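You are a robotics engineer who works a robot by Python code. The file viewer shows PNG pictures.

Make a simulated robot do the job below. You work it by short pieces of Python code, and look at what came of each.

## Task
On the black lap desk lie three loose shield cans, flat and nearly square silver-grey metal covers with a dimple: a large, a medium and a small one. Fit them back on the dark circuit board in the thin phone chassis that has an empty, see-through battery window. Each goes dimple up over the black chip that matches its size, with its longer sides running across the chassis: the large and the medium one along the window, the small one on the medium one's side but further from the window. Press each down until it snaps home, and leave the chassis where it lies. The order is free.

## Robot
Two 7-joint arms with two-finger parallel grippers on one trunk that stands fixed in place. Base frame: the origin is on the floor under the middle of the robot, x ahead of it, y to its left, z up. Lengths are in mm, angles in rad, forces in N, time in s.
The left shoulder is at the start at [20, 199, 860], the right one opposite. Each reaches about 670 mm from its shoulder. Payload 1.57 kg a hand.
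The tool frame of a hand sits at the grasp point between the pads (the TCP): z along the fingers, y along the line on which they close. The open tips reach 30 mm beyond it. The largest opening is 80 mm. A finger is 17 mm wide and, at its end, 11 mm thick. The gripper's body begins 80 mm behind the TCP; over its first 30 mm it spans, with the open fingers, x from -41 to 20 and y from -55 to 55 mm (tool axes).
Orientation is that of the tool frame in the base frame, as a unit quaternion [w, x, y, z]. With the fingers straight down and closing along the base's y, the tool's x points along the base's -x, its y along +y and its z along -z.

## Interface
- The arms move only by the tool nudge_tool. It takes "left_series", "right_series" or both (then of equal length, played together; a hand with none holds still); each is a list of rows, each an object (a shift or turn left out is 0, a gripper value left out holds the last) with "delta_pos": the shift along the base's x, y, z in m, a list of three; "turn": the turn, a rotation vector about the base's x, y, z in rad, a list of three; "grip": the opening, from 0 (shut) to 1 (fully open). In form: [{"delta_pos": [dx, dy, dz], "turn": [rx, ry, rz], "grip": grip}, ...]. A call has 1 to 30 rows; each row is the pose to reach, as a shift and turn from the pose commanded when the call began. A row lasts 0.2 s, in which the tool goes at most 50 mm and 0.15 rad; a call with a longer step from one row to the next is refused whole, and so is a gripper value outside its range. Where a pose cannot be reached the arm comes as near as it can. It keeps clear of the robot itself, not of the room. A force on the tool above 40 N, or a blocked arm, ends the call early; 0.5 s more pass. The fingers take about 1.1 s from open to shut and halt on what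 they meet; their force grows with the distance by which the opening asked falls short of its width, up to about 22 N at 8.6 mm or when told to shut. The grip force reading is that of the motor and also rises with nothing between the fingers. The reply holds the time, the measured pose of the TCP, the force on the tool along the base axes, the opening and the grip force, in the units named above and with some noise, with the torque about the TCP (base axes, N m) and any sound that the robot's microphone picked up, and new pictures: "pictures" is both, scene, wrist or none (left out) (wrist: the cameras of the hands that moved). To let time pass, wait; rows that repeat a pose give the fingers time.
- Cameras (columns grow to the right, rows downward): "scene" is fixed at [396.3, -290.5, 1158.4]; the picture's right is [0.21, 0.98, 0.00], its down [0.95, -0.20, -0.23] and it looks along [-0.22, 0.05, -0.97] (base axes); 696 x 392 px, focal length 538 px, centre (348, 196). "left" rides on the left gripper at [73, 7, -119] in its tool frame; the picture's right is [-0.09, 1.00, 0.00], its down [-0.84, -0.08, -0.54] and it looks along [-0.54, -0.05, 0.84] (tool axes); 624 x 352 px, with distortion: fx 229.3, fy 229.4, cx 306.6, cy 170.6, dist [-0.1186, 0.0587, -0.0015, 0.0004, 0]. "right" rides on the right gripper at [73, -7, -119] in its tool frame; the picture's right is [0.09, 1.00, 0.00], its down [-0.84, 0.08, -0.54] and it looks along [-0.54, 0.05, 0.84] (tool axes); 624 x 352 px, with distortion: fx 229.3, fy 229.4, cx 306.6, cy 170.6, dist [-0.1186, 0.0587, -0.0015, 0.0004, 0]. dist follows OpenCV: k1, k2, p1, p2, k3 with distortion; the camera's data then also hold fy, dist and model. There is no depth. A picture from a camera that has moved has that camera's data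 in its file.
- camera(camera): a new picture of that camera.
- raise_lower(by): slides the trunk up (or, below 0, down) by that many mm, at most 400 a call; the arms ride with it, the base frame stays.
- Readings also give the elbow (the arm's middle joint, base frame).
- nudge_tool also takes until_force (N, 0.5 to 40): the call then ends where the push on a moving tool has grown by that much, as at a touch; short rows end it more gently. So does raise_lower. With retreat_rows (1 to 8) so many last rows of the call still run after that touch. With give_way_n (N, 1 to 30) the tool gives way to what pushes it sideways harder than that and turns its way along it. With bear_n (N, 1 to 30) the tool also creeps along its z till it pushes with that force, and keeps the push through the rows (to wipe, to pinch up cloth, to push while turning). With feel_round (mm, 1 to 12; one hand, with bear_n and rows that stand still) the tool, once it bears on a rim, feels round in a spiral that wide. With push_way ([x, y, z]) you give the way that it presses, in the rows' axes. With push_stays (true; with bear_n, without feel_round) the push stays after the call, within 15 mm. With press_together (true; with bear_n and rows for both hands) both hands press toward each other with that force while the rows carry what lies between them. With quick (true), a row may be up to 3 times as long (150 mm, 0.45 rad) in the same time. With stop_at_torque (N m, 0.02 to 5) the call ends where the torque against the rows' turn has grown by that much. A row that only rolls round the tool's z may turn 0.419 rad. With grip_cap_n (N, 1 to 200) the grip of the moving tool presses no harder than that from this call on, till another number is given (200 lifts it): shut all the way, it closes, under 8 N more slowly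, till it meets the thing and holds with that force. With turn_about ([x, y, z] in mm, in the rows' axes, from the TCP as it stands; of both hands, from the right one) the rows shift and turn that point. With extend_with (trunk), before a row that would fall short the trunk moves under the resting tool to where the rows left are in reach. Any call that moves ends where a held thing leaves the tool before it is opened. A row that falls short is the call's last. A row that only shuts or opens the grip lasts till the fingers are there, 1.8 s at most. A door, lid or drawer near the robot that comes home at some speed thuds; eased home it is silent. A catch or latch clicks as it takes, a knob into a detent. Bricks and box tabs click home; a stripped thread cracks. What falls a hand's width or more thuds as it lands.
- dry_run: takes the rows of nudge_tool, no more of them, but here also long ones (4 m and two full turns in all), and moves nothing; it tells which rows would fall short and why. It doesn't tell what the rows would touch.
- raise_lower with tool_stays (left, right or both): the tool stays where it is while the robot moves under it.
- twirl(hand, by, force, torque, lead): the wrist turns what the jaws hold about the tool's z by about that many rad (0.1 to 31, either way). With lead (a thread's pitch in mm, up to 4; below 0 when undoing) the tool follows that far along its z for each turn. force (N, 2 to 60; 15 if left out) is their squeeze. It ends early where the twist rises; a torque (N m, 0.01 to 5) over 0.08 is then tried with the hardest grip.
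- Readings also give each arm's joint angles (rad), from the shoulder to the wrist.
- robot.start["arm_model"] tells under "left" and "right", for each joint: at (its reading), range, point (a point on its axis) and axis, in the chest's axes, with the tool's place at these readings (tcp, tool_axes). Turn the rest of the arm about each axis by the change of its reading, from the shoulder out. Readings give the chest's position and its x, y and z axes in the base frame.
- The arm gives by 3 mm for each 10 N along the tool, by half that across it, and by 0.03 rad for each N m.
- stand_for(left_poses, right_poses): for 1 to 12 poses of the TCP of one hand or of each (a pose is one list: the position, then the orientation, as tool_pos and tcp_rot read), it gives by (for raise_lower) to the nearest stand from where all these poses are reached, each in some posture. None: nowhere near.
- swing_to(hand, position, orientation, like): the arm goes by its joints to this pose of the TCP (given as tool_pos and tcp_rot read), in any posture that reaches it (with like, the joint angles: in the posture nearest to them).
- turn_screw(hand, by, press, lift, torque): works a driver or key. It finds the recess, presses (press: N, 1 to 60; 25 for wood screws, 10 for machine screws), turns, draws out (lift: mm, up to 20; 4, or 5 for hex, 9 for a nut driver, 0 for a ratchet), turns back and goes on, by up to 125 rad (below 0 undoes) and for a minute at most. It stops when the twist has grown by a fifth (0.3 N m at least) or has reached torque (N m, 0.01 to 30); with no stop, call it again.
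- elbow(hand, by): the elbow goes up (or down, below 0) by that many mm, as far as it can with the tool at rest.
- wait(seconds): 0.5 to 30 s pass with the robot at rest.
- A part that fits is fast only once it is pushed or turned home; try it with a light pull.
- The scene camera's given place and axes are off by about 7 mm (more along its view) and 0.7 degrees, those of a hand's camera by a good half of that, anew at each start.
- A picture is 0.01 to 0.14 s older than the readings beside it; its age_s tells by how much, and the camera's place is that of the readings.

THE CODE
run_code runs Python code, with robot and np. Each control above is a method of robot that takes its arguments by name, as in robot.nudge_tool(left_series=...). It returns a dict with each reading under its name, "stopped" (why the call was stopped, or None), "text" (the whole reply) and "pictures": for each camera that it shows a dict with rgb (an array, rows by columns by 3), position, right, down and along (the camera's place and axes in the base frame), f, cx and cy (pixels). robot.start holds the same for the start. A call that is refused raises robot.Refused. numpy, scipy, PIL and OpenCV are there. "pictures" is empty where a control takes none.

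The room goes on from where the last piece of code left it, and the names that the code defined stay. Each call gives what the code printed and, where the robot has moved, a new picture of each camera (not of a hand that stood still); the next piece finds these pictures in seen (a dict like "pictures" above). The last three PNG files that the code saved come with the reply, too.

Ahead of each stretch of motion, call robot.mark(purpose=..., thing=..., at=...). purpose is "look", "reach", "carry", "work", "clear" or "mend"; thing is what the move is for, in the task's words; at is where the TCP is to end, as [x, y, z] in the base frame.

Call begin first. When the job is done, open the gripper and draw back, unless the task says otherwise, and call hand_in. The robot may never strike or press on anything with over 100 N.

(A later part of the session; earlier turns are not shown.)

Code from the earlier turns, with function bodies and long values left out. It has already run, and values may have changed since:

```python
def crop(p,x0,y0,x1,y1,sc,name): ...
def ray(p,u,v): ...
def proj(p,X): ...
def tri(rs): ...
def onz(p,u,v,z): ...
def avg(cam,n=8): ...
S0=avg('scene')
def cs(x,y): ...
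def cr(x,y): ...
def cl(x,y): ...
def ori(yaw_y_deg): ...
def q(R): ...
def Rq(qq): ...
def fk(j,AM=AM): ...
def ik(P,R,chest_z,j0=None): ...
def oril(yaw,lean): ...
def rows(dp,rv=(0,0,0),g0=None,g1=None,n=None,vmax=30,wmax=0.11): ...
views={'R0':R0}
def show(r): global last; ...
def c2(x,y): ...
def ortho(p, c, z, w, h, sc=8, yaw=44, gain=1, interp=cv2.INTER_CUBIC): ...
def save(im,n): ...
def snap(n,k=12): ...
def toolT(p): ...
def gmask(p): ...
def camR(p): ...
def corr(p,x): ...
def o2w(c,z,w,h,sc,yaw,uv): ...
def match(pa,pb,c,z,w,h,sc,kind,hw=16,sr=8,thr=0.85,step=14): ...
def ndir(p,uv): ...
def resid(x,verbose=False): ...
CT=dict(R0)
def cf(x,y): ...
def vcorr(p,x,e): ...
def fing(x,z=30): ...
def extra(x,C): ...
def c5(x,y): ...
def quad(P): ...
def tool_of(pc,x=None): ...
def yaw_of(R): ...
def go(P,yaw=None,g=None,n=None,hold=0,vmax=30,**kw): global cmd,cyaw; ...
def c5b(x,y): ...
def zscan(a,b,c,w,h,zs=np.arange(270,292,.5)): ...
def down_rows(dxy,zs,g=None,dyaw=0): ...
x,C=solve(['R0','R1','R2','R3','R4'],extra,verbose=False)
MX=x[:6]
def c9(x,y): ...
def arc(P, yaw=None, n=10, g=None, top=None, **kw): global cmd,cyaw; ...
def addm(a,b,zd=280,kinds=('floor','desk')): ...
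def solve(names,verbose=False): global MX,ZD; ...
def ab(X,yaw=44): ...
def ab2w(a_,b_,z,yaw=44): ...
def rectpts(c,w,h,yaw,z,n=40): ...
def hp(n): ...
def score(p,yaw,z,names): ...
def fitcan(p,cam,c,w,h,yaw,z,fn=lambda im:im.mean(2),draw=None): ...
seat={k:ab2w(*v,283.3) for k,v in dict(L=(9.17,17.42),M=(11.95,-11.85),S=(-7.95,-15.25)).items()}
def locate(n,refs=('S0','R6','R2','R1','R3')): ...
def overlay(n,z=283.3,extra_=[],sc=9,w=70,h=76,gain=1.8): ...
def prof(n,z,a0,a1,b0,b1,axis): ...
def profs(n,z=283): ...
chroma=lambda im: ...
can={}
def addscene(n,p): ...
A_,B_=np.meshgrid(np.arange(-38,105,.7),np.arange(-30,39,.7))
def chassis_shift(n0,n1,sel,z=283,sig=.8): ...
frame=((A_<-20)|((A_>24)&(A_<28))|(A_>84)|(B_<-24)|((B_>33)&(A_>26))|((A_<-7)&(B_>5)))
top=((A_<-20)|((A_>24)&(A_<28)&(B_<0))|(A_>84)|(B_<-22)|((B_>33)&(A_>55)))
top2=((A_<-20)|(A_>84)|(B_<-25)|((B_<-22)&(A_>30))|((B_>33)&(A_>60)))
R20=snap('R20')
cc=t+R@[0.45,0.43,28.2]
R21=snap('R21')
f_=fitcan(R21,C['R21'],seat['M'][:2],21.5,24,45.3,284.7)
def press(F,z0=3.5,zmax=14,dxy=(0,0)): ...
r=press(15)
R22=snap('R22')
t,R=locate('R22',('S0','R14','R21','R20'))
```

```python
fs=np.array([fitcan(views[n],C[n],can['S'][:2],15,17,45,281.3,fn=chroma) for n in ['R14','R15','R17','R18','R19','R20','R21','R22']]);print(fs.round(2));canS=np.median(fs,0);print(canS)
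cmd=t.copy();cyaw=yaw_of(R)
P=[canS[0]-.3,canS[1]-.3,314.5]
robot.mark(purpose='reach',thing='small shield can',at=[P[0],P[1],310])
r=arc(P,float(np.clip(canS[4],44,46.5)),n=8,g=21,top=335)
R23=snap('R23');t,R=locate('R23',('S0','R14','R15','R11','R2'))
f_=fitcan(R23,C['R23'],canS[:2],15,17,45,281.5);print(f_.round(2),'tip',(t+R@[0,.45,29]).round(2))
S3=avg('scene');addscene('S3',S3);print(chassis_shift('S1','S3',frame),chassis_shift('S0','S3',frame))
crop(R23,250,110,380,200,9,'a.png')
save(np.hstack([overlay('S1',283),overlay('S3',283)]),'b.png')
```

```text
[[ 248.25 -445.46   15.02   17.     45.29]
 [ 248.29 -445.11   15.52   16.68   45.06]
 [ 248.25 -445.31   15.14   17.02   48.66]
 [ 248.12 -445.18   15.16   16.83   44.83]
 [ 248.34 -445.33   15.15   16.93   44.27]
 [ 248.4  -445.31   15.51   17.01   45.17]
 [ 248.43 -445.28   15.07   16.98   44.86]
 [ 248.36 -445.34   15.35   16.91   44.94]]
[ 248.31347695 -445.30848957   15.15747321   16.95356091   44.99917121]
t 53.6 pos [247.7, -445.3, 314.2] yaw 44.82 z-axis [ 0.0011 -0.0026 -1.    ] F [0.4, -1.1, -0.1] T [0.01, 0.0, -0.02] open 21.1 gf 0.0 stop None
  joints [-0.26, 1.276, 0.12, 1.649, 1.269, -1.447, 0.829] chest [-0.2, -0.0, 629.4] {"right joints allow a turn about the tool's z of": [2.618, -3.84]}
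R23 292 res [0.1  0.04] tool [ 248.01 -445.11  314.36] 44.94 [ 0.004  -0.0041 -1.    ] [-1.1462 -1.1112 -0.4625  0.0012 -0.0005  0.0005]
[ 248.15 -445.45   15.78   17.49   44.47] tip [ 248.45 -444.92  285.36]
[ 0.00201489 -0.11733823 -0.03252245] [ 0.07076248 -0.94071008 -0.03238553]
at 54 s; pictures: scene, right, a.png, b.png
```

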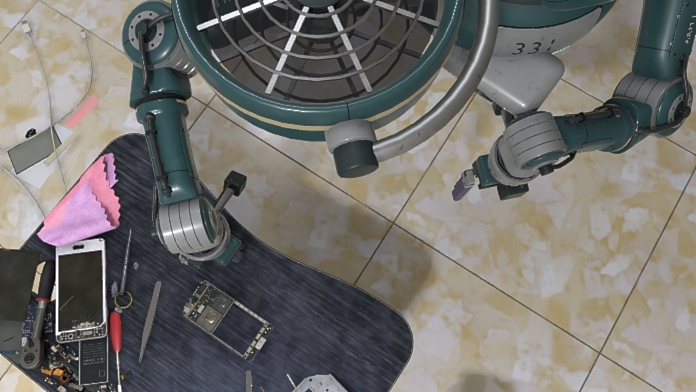

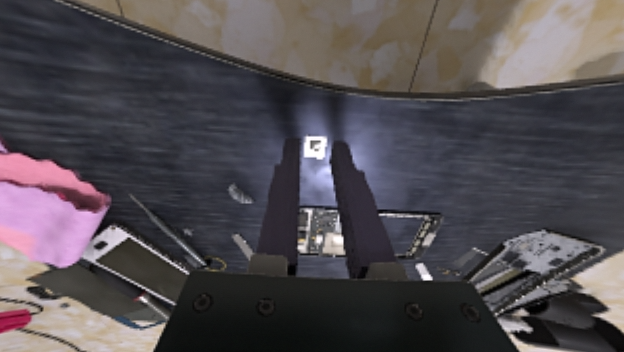

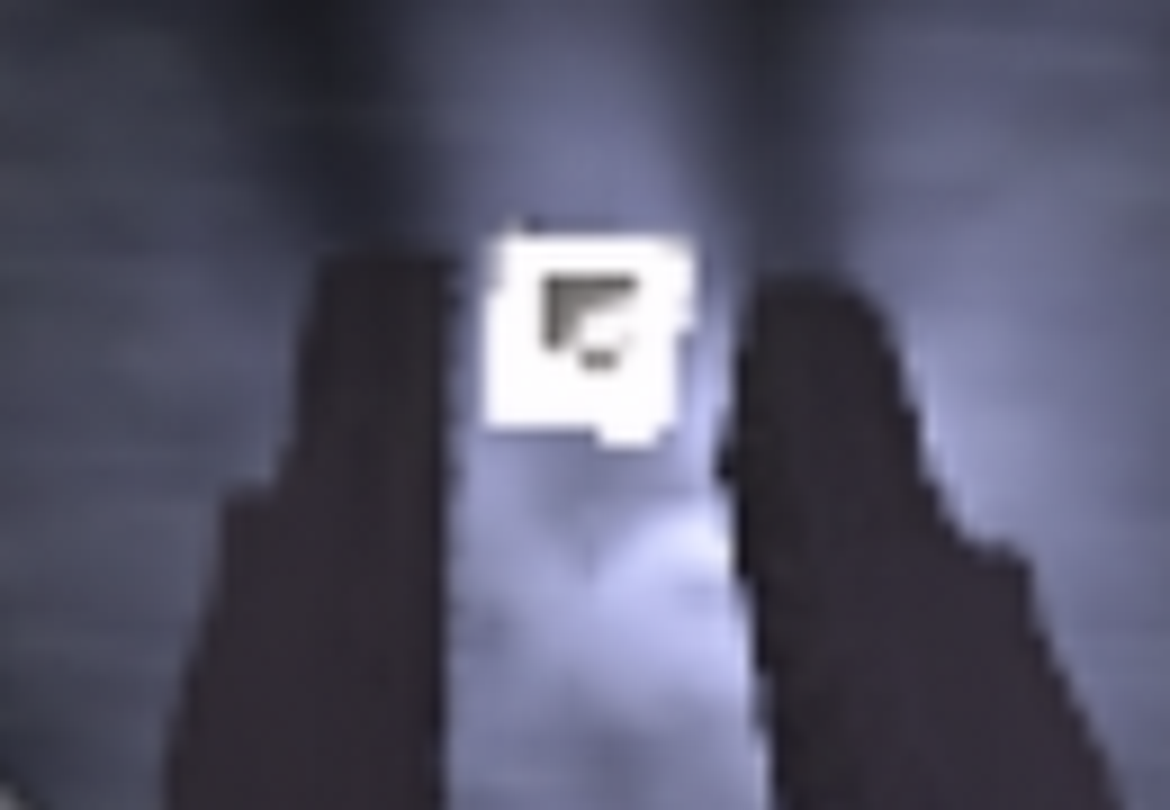

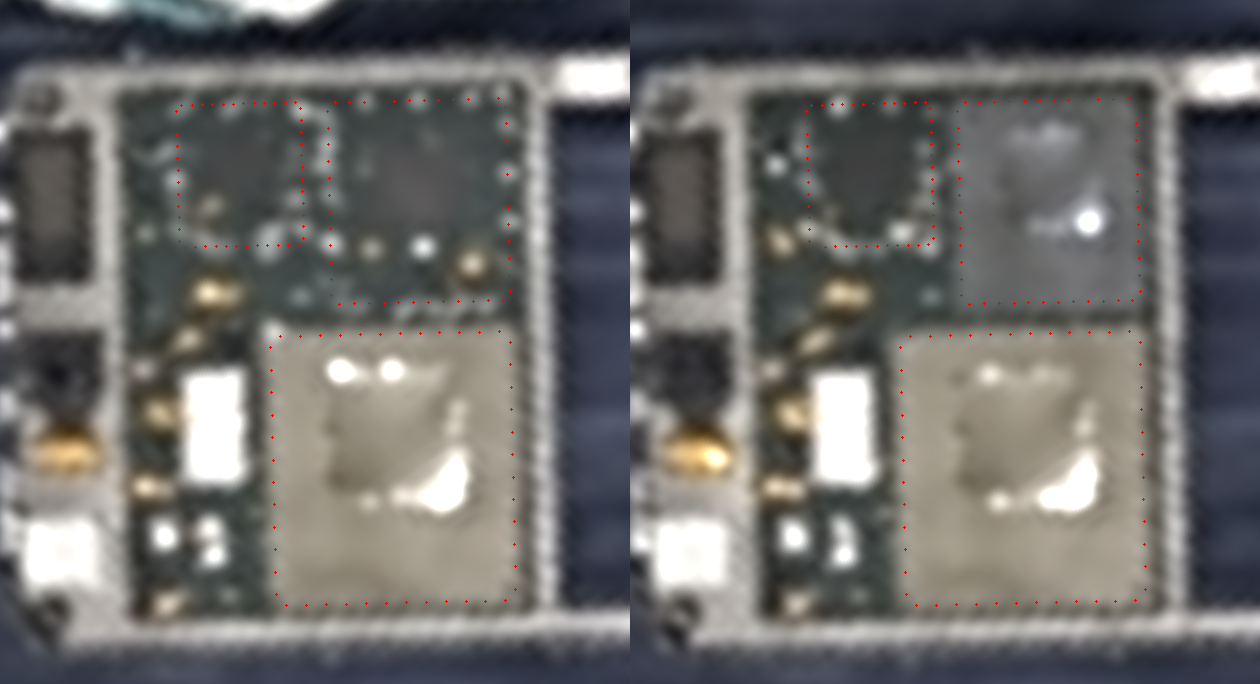

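```python
r=robot.nudge_tool(right_series=down_rows((-0.25,-0.35),[1.5,3.2,4.5,5.3,5.3,5.3]));show(r)
Fz=r['right_mean force'][2]
if 0.8<Fz<9:
    dz=(Fz-2.6)/7.5 if Fz>3.5 else 0
    r=robot.nudge_tool(right_series=[{'delta_pos':[0,0,dz/1000],'grip':0.0}]*2,grip_cap_n=5);show(r)
    R24=snap('R24');t,R=locate('R24',('S0','R23','R15'))
    print(fitcan(R24,corr(CT,MX),(0,0),15.5,17.5,90,28.3).round(2))
    if 14<r['right_opening']<16 and r['right_mean force'][2]>0.4:
        seat['S']=seat['S']+[-0.03,-0.1,0];P=seat['S']
        robot.mark(purpose='carry',thing='small shield can',at=[P[0],P[1],313.5])
        r=robot.nudge_tool(right_series=down_rows((0,0),[-0.7,-1.7,-3.2,-5,-7,-8.5]));show(r)
        R25=snap('R25');t,R=locate('R25',('S0','R23','R24'))
        print(fitcan(R25,corr(CT,MX),(0,0),15.5,17.5,90,28.3).round(2))
        crop(np.hstack([views[n]['rgb'][120:180,280:352] for n in ['R24','R25']]),0,0,144,60,10,'b.png')
```

```text
t 54.8 pos [248.0, -447.0, 311.1] yaw 44.82 z-axis [ 0.0037 -0.0015 -1.    ] F [1.0, -0.3, 0.4] T [0.01, 0.02, 0.04] open 20.8 gf 0.0 stop None
  joints [-0.257, 1.267, 0.11, 1.641, 1.262, -1.436, 0.822] chest [0.4, -0.3, 629.4] {'left_mean force': [-0.22, 0.19, -0.07], 'right_mean force': [0.87, 0.4, 1.46], "right joints allow a turn about the tool's z of": [2.618, -3.84]}
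t 56.2 pos [247.2, -445.7, 310.1] yaw 44.82 z-axis [ 0.  0. -1.] F [0.5, 0.5, 3.1] T [0.02, -0.03, 0.02] open 14.9 gf 3.4 stop None
  joints [-0.236, 1.267, 0.093, 1.632, 1.265, -1.442, 0.819] chest [0.3, -0.0, 629.4] {'left_mean force': [0.04, -0.07, 0.08], 'right_mean force': [0.85, 0.5, 2.54], "right joints allow a turn about the tool's z of": [2.618, -3.84]}
R24 266 res [0.09 0.03] tool [ 248.22 -445.79  309.74] 44.96 [ 0.0001 -0.0003 -1.    ] [ 1.197  -0.6587 -0.6911 -0.0003 -0.0007  0.0003]
[ 0.63  0.8  14.94 17.52 85.66]
t 57.7 pos [247.9, -446.9, 318.1] yaw 44.82 z-axis [ 0.  0. -1.] F [-0.4, 0.5, 0.4] T [-0.01, 0.0, 0.0] open 14.9 gf 2.9 stop None
  joints [-0.255, 1.283, 0.124, 1.646, 1.279, -1.457, 0.826] chest [-0.1, -0.1, 629.4] {"right joints allow a turn about the tool's z of": [2.443, -3.84]}
R25 371 res [0.08 0.03] tool [ 248.14 -446.25  317.2 ] 44.92 [-0.0002 -0.0027 -1.    ] [-0.8973 -1.2951 -0.9326  0.0009 -0.0033  0.0001]
[ 0.41  0.8  14.9  18.18 85.47]
at 58 s; pictures: scene, right, b.png
```

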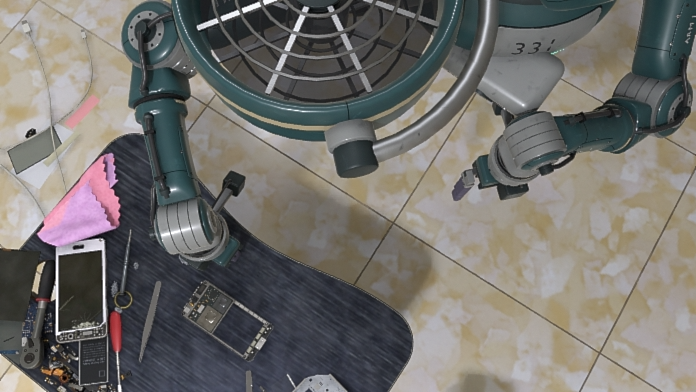

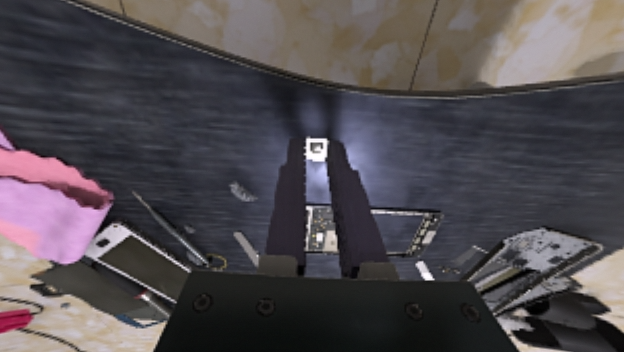

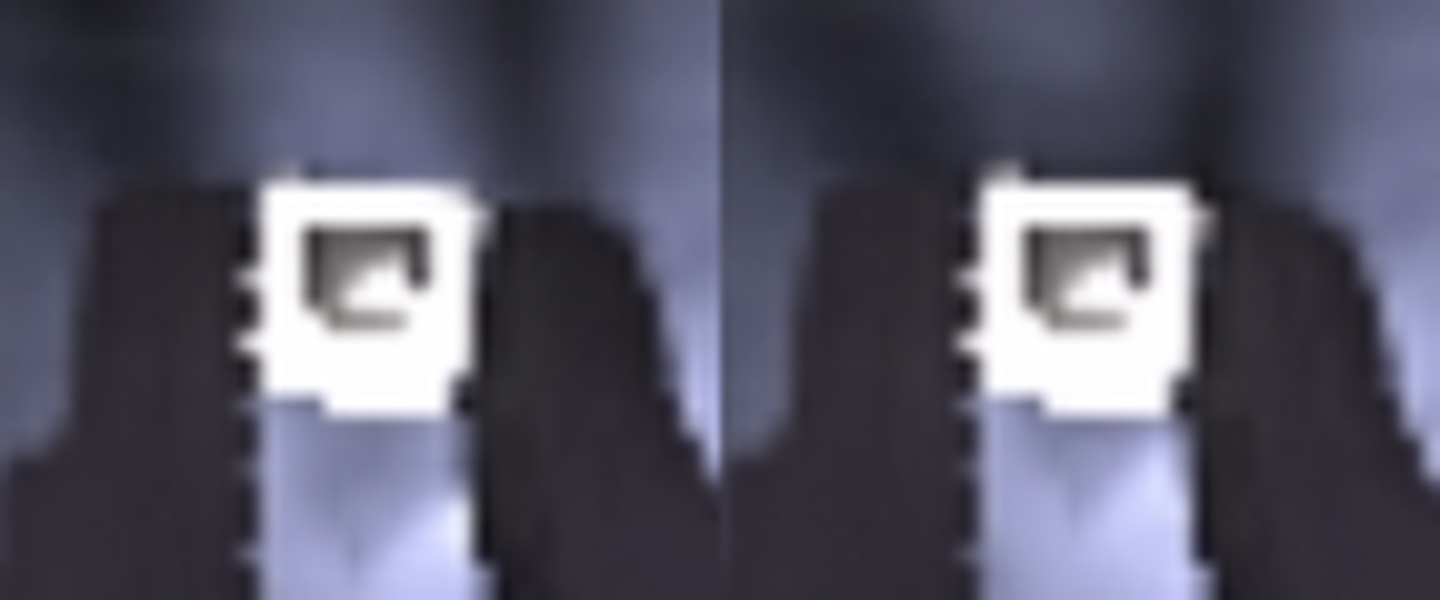

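```python
cmd=t.copy();cyaw=yaw_of(R)
P=seat['S']-[0.07,0.57,0]
r=arc([P[0],P[1],317.5],45.25,n=11,top=324)
R26=snap('R26');t,R=locate('R26',('S0','R14','R22','R10'))
cc=t+R@[0.35,0.45,28.3];print(cc,seat['S']-cc,ab(cc))
top3=(((A_<-27)&(B_<0))|((A_>22)&(A_<29))|(A_>84)|(B_<-25)|((B_<-22)&(A_>30))|((B_>33)&(A_>35)))
print(chassis_shift('R10','R26',top3&top),chassis_shift('R22','R26',top3&top2))
crop(R26,240,90,390,210,8,'a.png')
```

```text
t 60.3 pos [309.6, -483.7, 318.9] yaw 45.33 z-axis [ 0.0045  0.0003 -1.    ] F [-0.3, -0.1, 0.3] T [0.0, 0.0, 0.0] open 14.9 gf 3.8 stop None
  joints [0.499, 1.066, -0.297, 1.122, 1.066, -1.593, 0.524] chest [-0.2, -0.1, 629.4] {"right joints allow a turn about the tool's z of": [3.316, -3.491]}
R26 225 res [0.1  0.04] tool [ 309.89 -482.48  317.73] 45.44 [ 0.0046 -0.0014 -1.    ] [ 0.8441 -0.4081 -1.5943 -0.0001  0.0006  0.0013]
[ 310.08579333 -481.95237137  289.42573866] [ 0.80640703 -0.44689901 -6.42573866] [[ -8.66068457 -15.38055541]]
[-0.11948116 -0.03308359 -0.16107495] [ 0.07531857 -0.07489956  0.01667936]
at 60 s; pictures: scene, right, a.png
```

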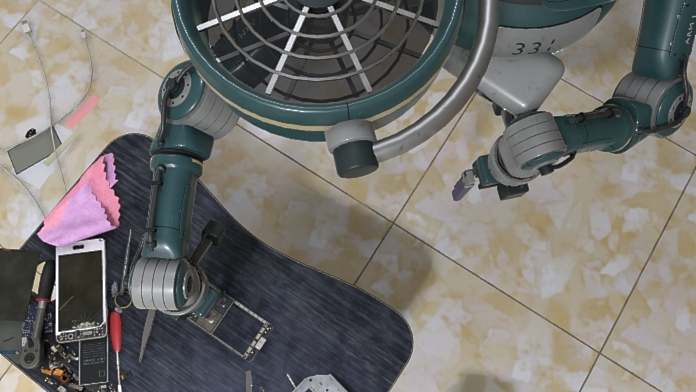

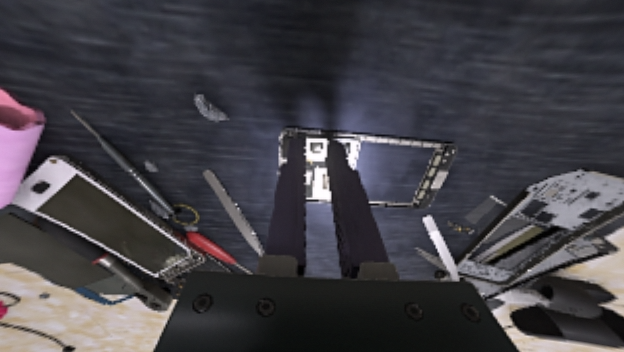

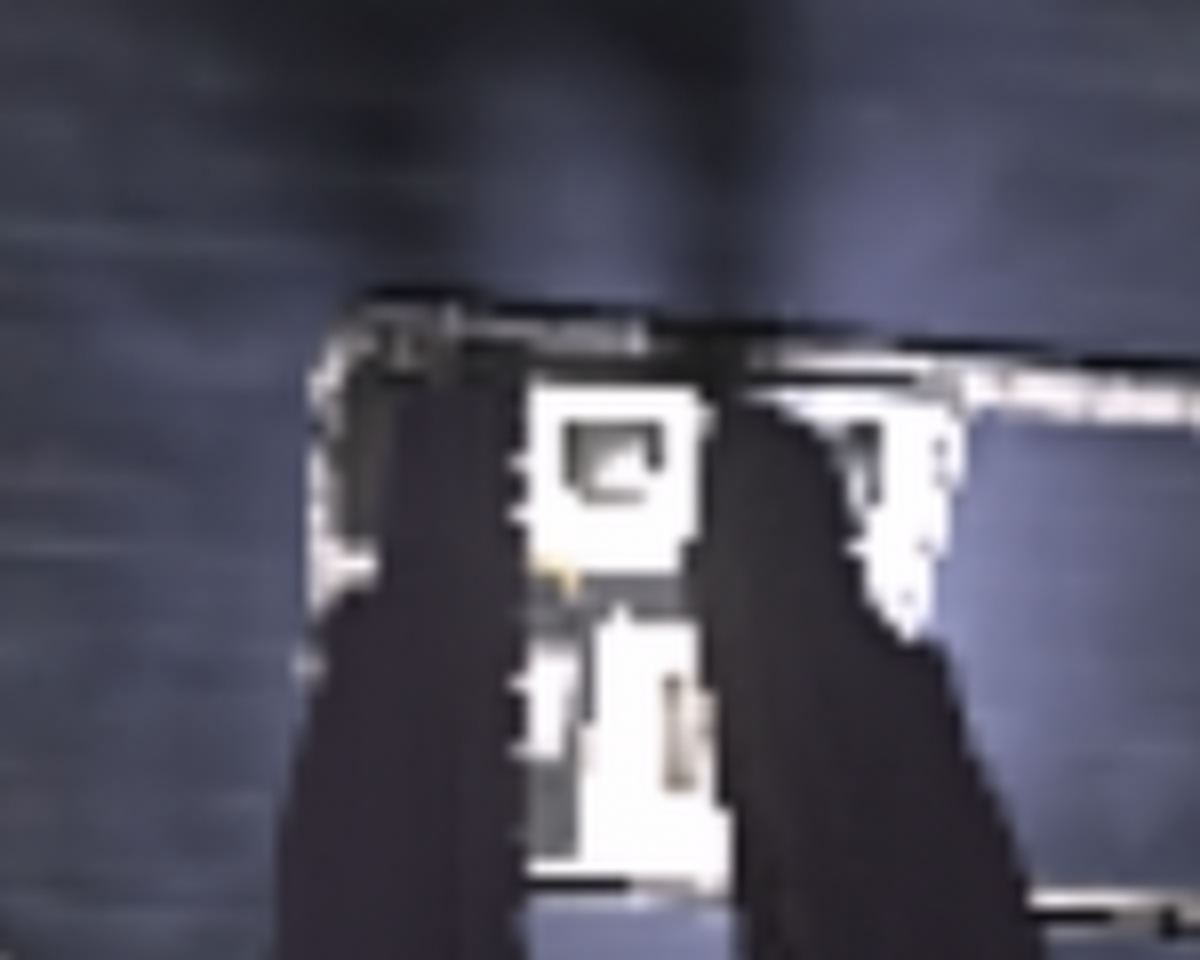

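```python
r=robot.nudge_tool(right_series=down_rows((0.4,-0.25),[0.8,1.7,2.5,3.1,3.6,4.1,4.6,5.1,5.6,6.1,6.6,7.1]),until_force=2);show(r)
R27=snap('R27');t,R=locate('R27',('S0','R14','R22','R26'))
cc=t+R@[0.35,0.45,28.3];print(cc,seat['S']-cc,ab(cc))
print(chassis_shift('R26','R27',top3),chassis_shift('R22','R27',top3&top2))
crop(R27,240,90,390,210,8,'a.png')
```

```text
t 62.7 pos [309.1, -484.0, 313.5] yaw 45.33 z-axis [ 0.0045  0.0003 -1.    ] F [-0.5, 0.1, 0.3] T [0.02, -0.03, -0.01] open 14.9 gf 3.3 stop stopped in row 9 (right hand): the force on the tool changed by as much as was asked; the commanded pose now lies on the row's line, as far along as the tool got
  joints [0.501, 1.058, -0.3, 1.108, 1.061, -1.583, 0.518] chest [-0.1, -0.1, 629.4] {"right joints allow a turn about the tool's z of": [3.316, -3.491], 'stopped in row 9 (right hand)': "the force on the tool changed by as much as was asked; the commanded pose now lies on the row's line, as far along as the tool got"}
R27 253 res [0.09 0.03] tool [ 310.03 -482.7   313.55] 45.41 [ 0.0049 -0.0014 -1.    ] [ 0.1707 -0.1827 -0.2865 -0.0006  0.0007 -0.0004]
[ 310.23124575 -482.17673614  285.24979497] [ 0.66095462 -0.22253424 -2.24979497] [[ -8.71191172 -15.11812116]]
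[-0.27987955  0.17738917 -0.18489303] [-0.18224311  0.07994722 -0.14125939]
at 63 s; pictures: scene, right, a.png
```

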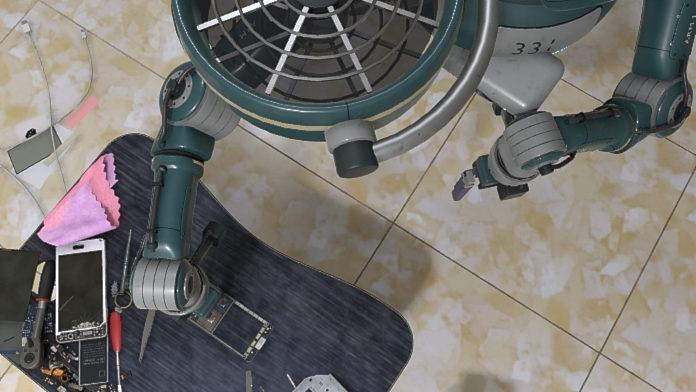

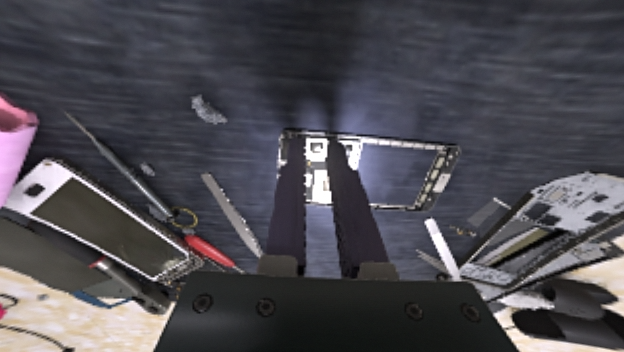

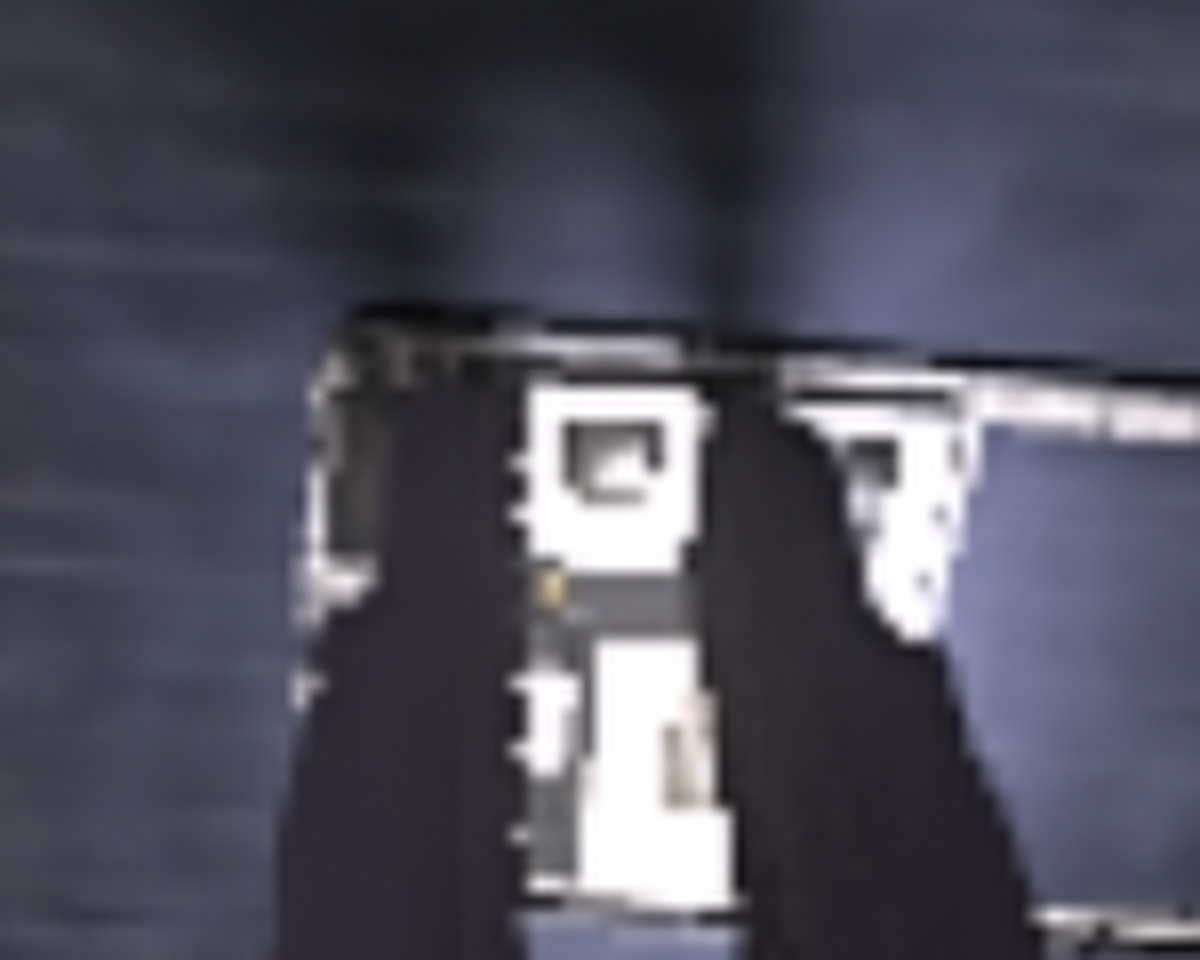

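```python
robot.mark(purpose='work',thing='small shield can',at=[309.3,-483.6,313.5])
r=robot.nudge_tool(right_series=[{'grip':19/80},{'delta_pos':[0,0,0.002]},{'delta_pos':[0,0,0.007]}]);show(r)
R28=snap('R28');t,R=locate('R28',('S0','R14','R26','R27'))
print(chassis_shift('R26','R28',top3),chassis_shift('R22','R28',top3&top2))
f_=fitcan(R28,C['R28'],seat['S'][:2],15.5,17.5,45.3,284.5);print(f_.round(2),seat['S'])
crop(R28,240,90,390,210,8,'a.png')
```

```text
t 64.0 pos [309.7, -484.0, 321.0] yaw 45.33 z-axis [ 0.0045  0.0003 -1.    ] F [0.4, -0.6, 0.4] T [0.0, 0.0, -0.02] open 19.0 gf 0.0 stop None
  joints [0.504, 1.07, -0.295, 1.127, 1.066, -1.602, 0.527] chest [-0.1, -0.2, 629.4] {"right joints allow a turn about the tool's z of": [3.316, -3.491]}
R28 290 res [0.08 0.03] tool [ 310.11 -482.86  320.65] 45.4 [ 0.0049 -0.0018 -1.    ] [ 0.0554  0.2986 -0.6102  0.0018  0.0002  0.0013]
[-0.02816153  0.31147838 -0.27729337] [-0.01034271  0.19972845 -0.23292591]
[ 310.49 -482.36   15.35   17.45   45.71] [ 310.89220037 -482.39927038  283.        ]
at 64 s; pictures: scene, right, a.png
```

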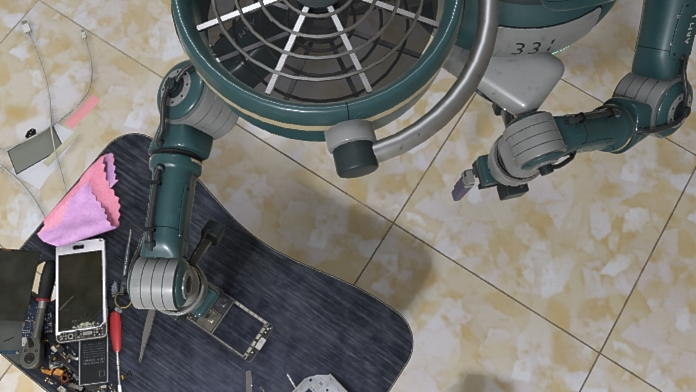

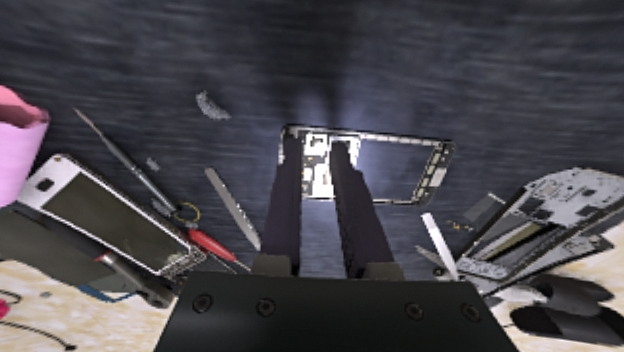

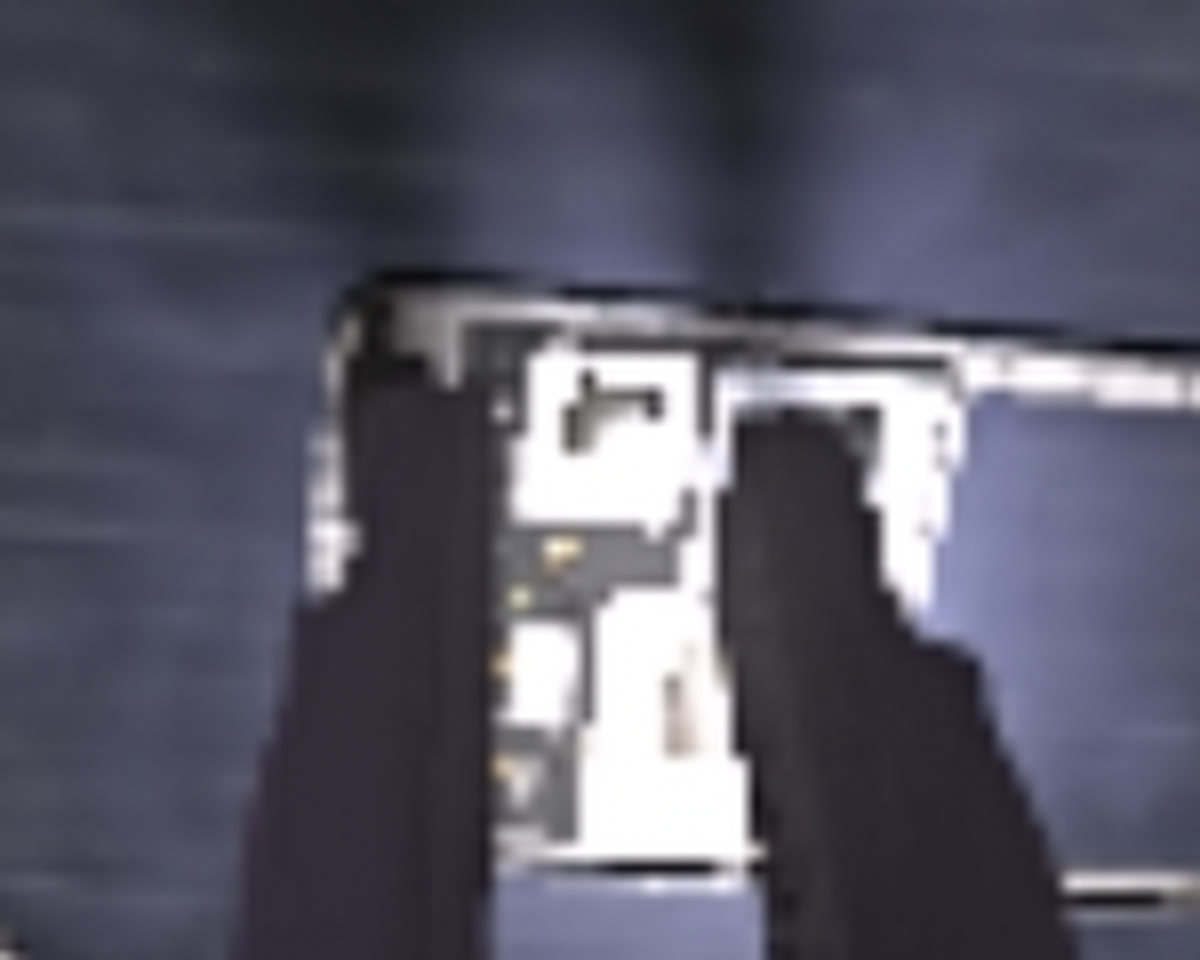

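```python
r=press(15,z0=4,zmax=15,dxy=(-0.7,-0.9))
R29=snap('R29');t,R=locate('R29',('S0','R14','R28','R27'))
crop(R29,240,90,390,210,8,'a.png')
```

```text
t 69.1 pos [310.2, -482.0, 313.2] yaw 45.33 z-axis [ 0.0034  0.0029 -1.    ] F [-0.1, 0.9, 1.7] T [-0.05, -0.04, 0.02] open 0.0 gf 3.2 stop stopped in row 19 (right hand): the force on the tool changed by as much as was asked; the commanded pose now lies on the row's line, as far along as the tool got
  joints [0.506, 1.054, -0.298, 1.1, 1.059, -1.587, 0.511] chest [0.0, -0.3, 629.3] {"right joints allow a turn about the tool's z of": [3.316, -3.491], 'heard': 'snap', 'stopped in row 19 (right hand)': "the force on the tool changed by as much as was asked; the commanded pose now lies on the row's line, as far along as the tool got"}
R29 273 res [0.09 0.03] tool [ 310.23 -483.16  313.53] 45.39 [ 0.0034  0.0023 -1.    ] [ 0.8702  0.0262 -0.8469  0.0002  0.0005  0.0014]
at 69 s; pictures: scene, right, a.png
```

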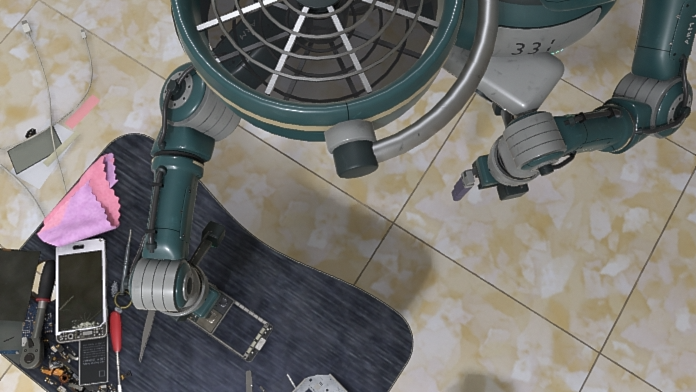

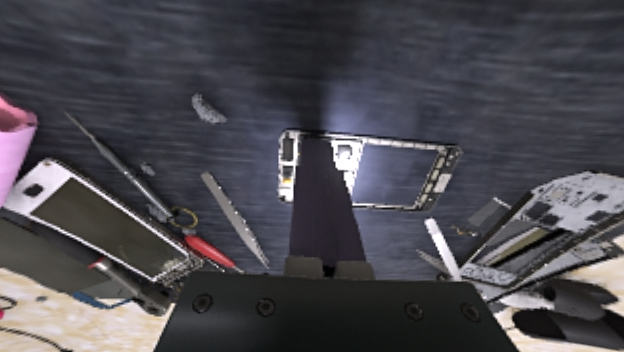

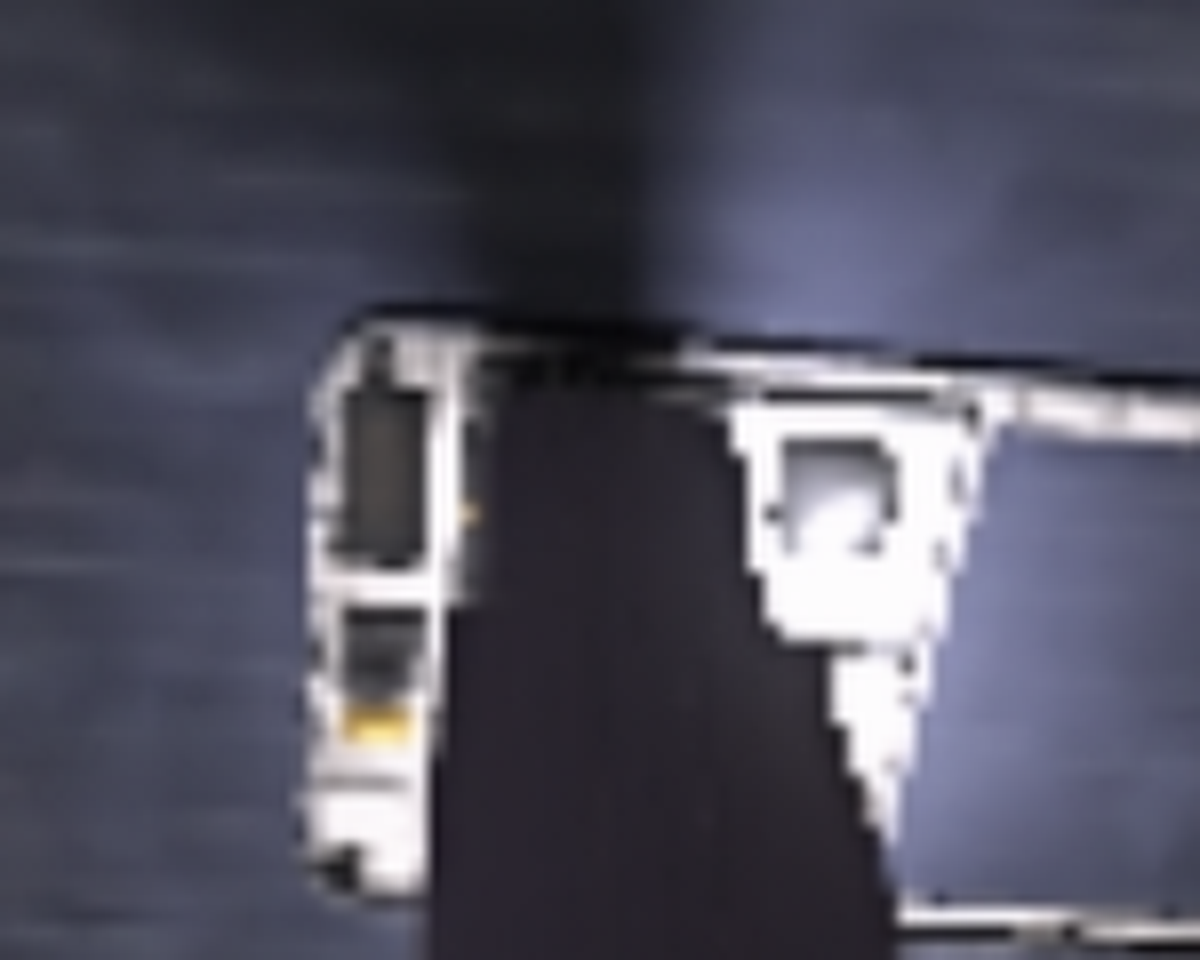

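```python
cmd=t.copy();cyaw=yaw_of(R)
robot.mark(purpose='clear',thing='phone chassis',at=[270,-432,380])
r=arc([270,-432,380],n=8,g=80)
R30=snap('R30');t,R=locate('R30',('S0','R14','R2','R23'))
S4=avg('scene');addscene('S4',S4);print('chassis shift',chassis_shift('S0','S4',frame))
save(np.hstack([overlay('S4',283.4,gain=1.6),overlay('R30',283.4,gain=1.0)]),'a.png')
d=np.abs(S4['rgbf']-S0['rgbf']).mean(2);save(d*4,'b.png')
```

```text
t 71.0 pos [267.5, -433.1, 380.6] yaw 45.33 z-axis [-0.0003  0.0045 -1.    ] F [-0.2, -0.4, 0.7] T [-0.04, -0.02, 0.01] open 79.3 gf 0.1 stop None
  joints [0.04, 1.319, 0.04, 1.689, 1.332, -1.679, 0.887] chest [-0.1, -0.1, 629.4] {"right joints allow a turn about the tool's z of": [2.269, -3.84]}
R30 223 res [0.1  0.03] tool [ 270.18 -432.4   379.38] 45.38 [-0.0016 -0.0005 -1.    ] [ 1.3264  0.0309 -0.4532 -0.002  -0.0002  0.0006]
chassis shift [ 0.57024576 -0.7373916  -0.26724777]
at 71 s; pictures: scene, right, a.png, b.png
```

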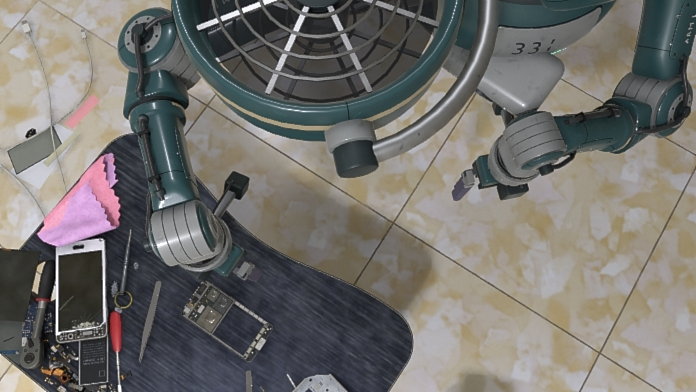

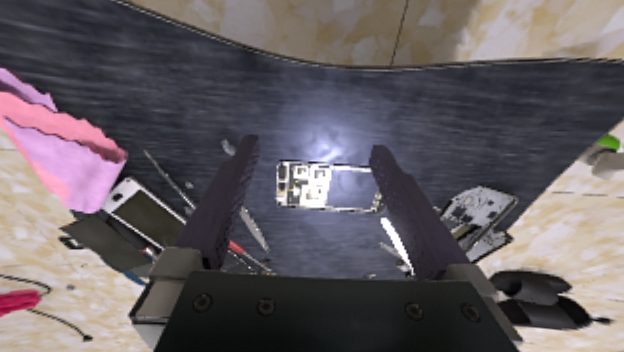

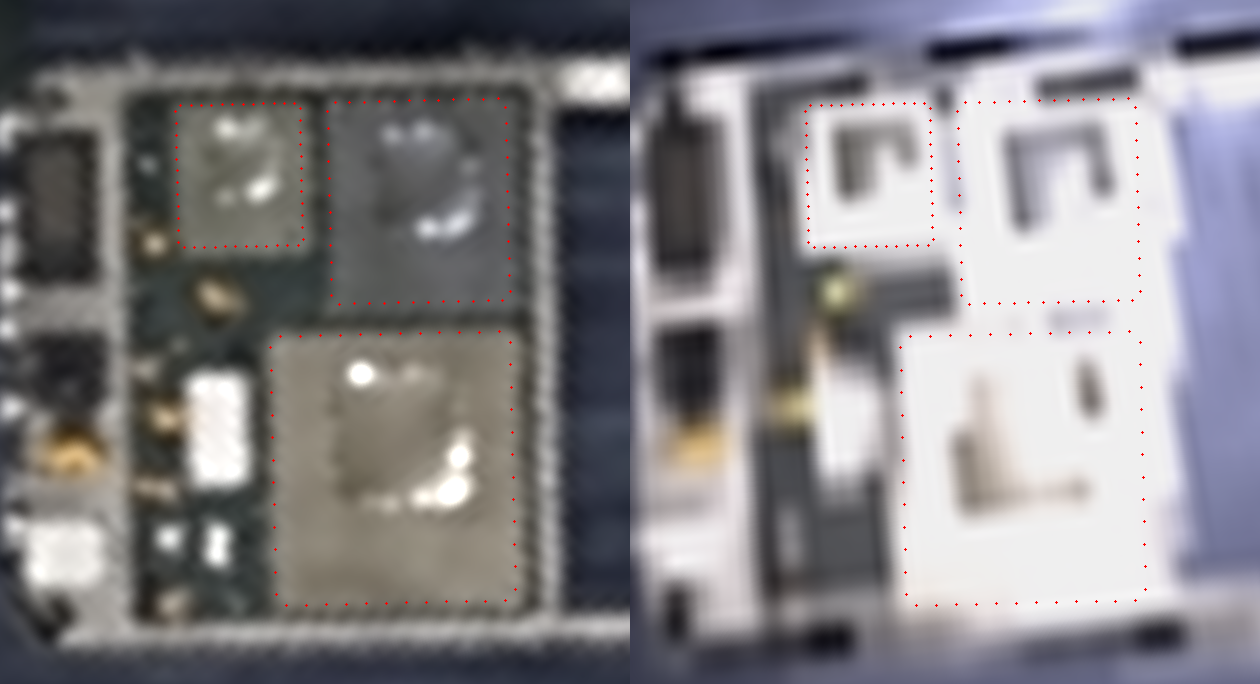

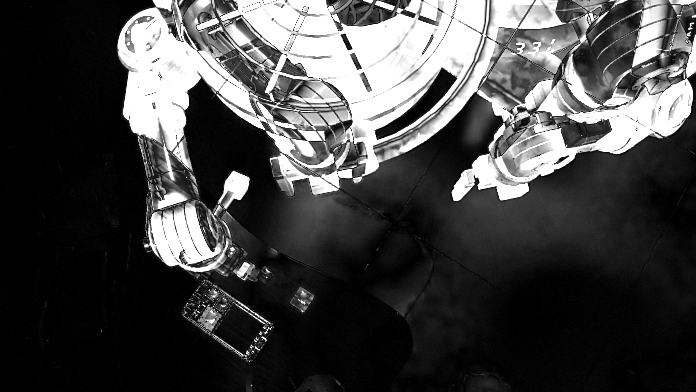

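Request:
hand_in()

```text
Handed in.
```

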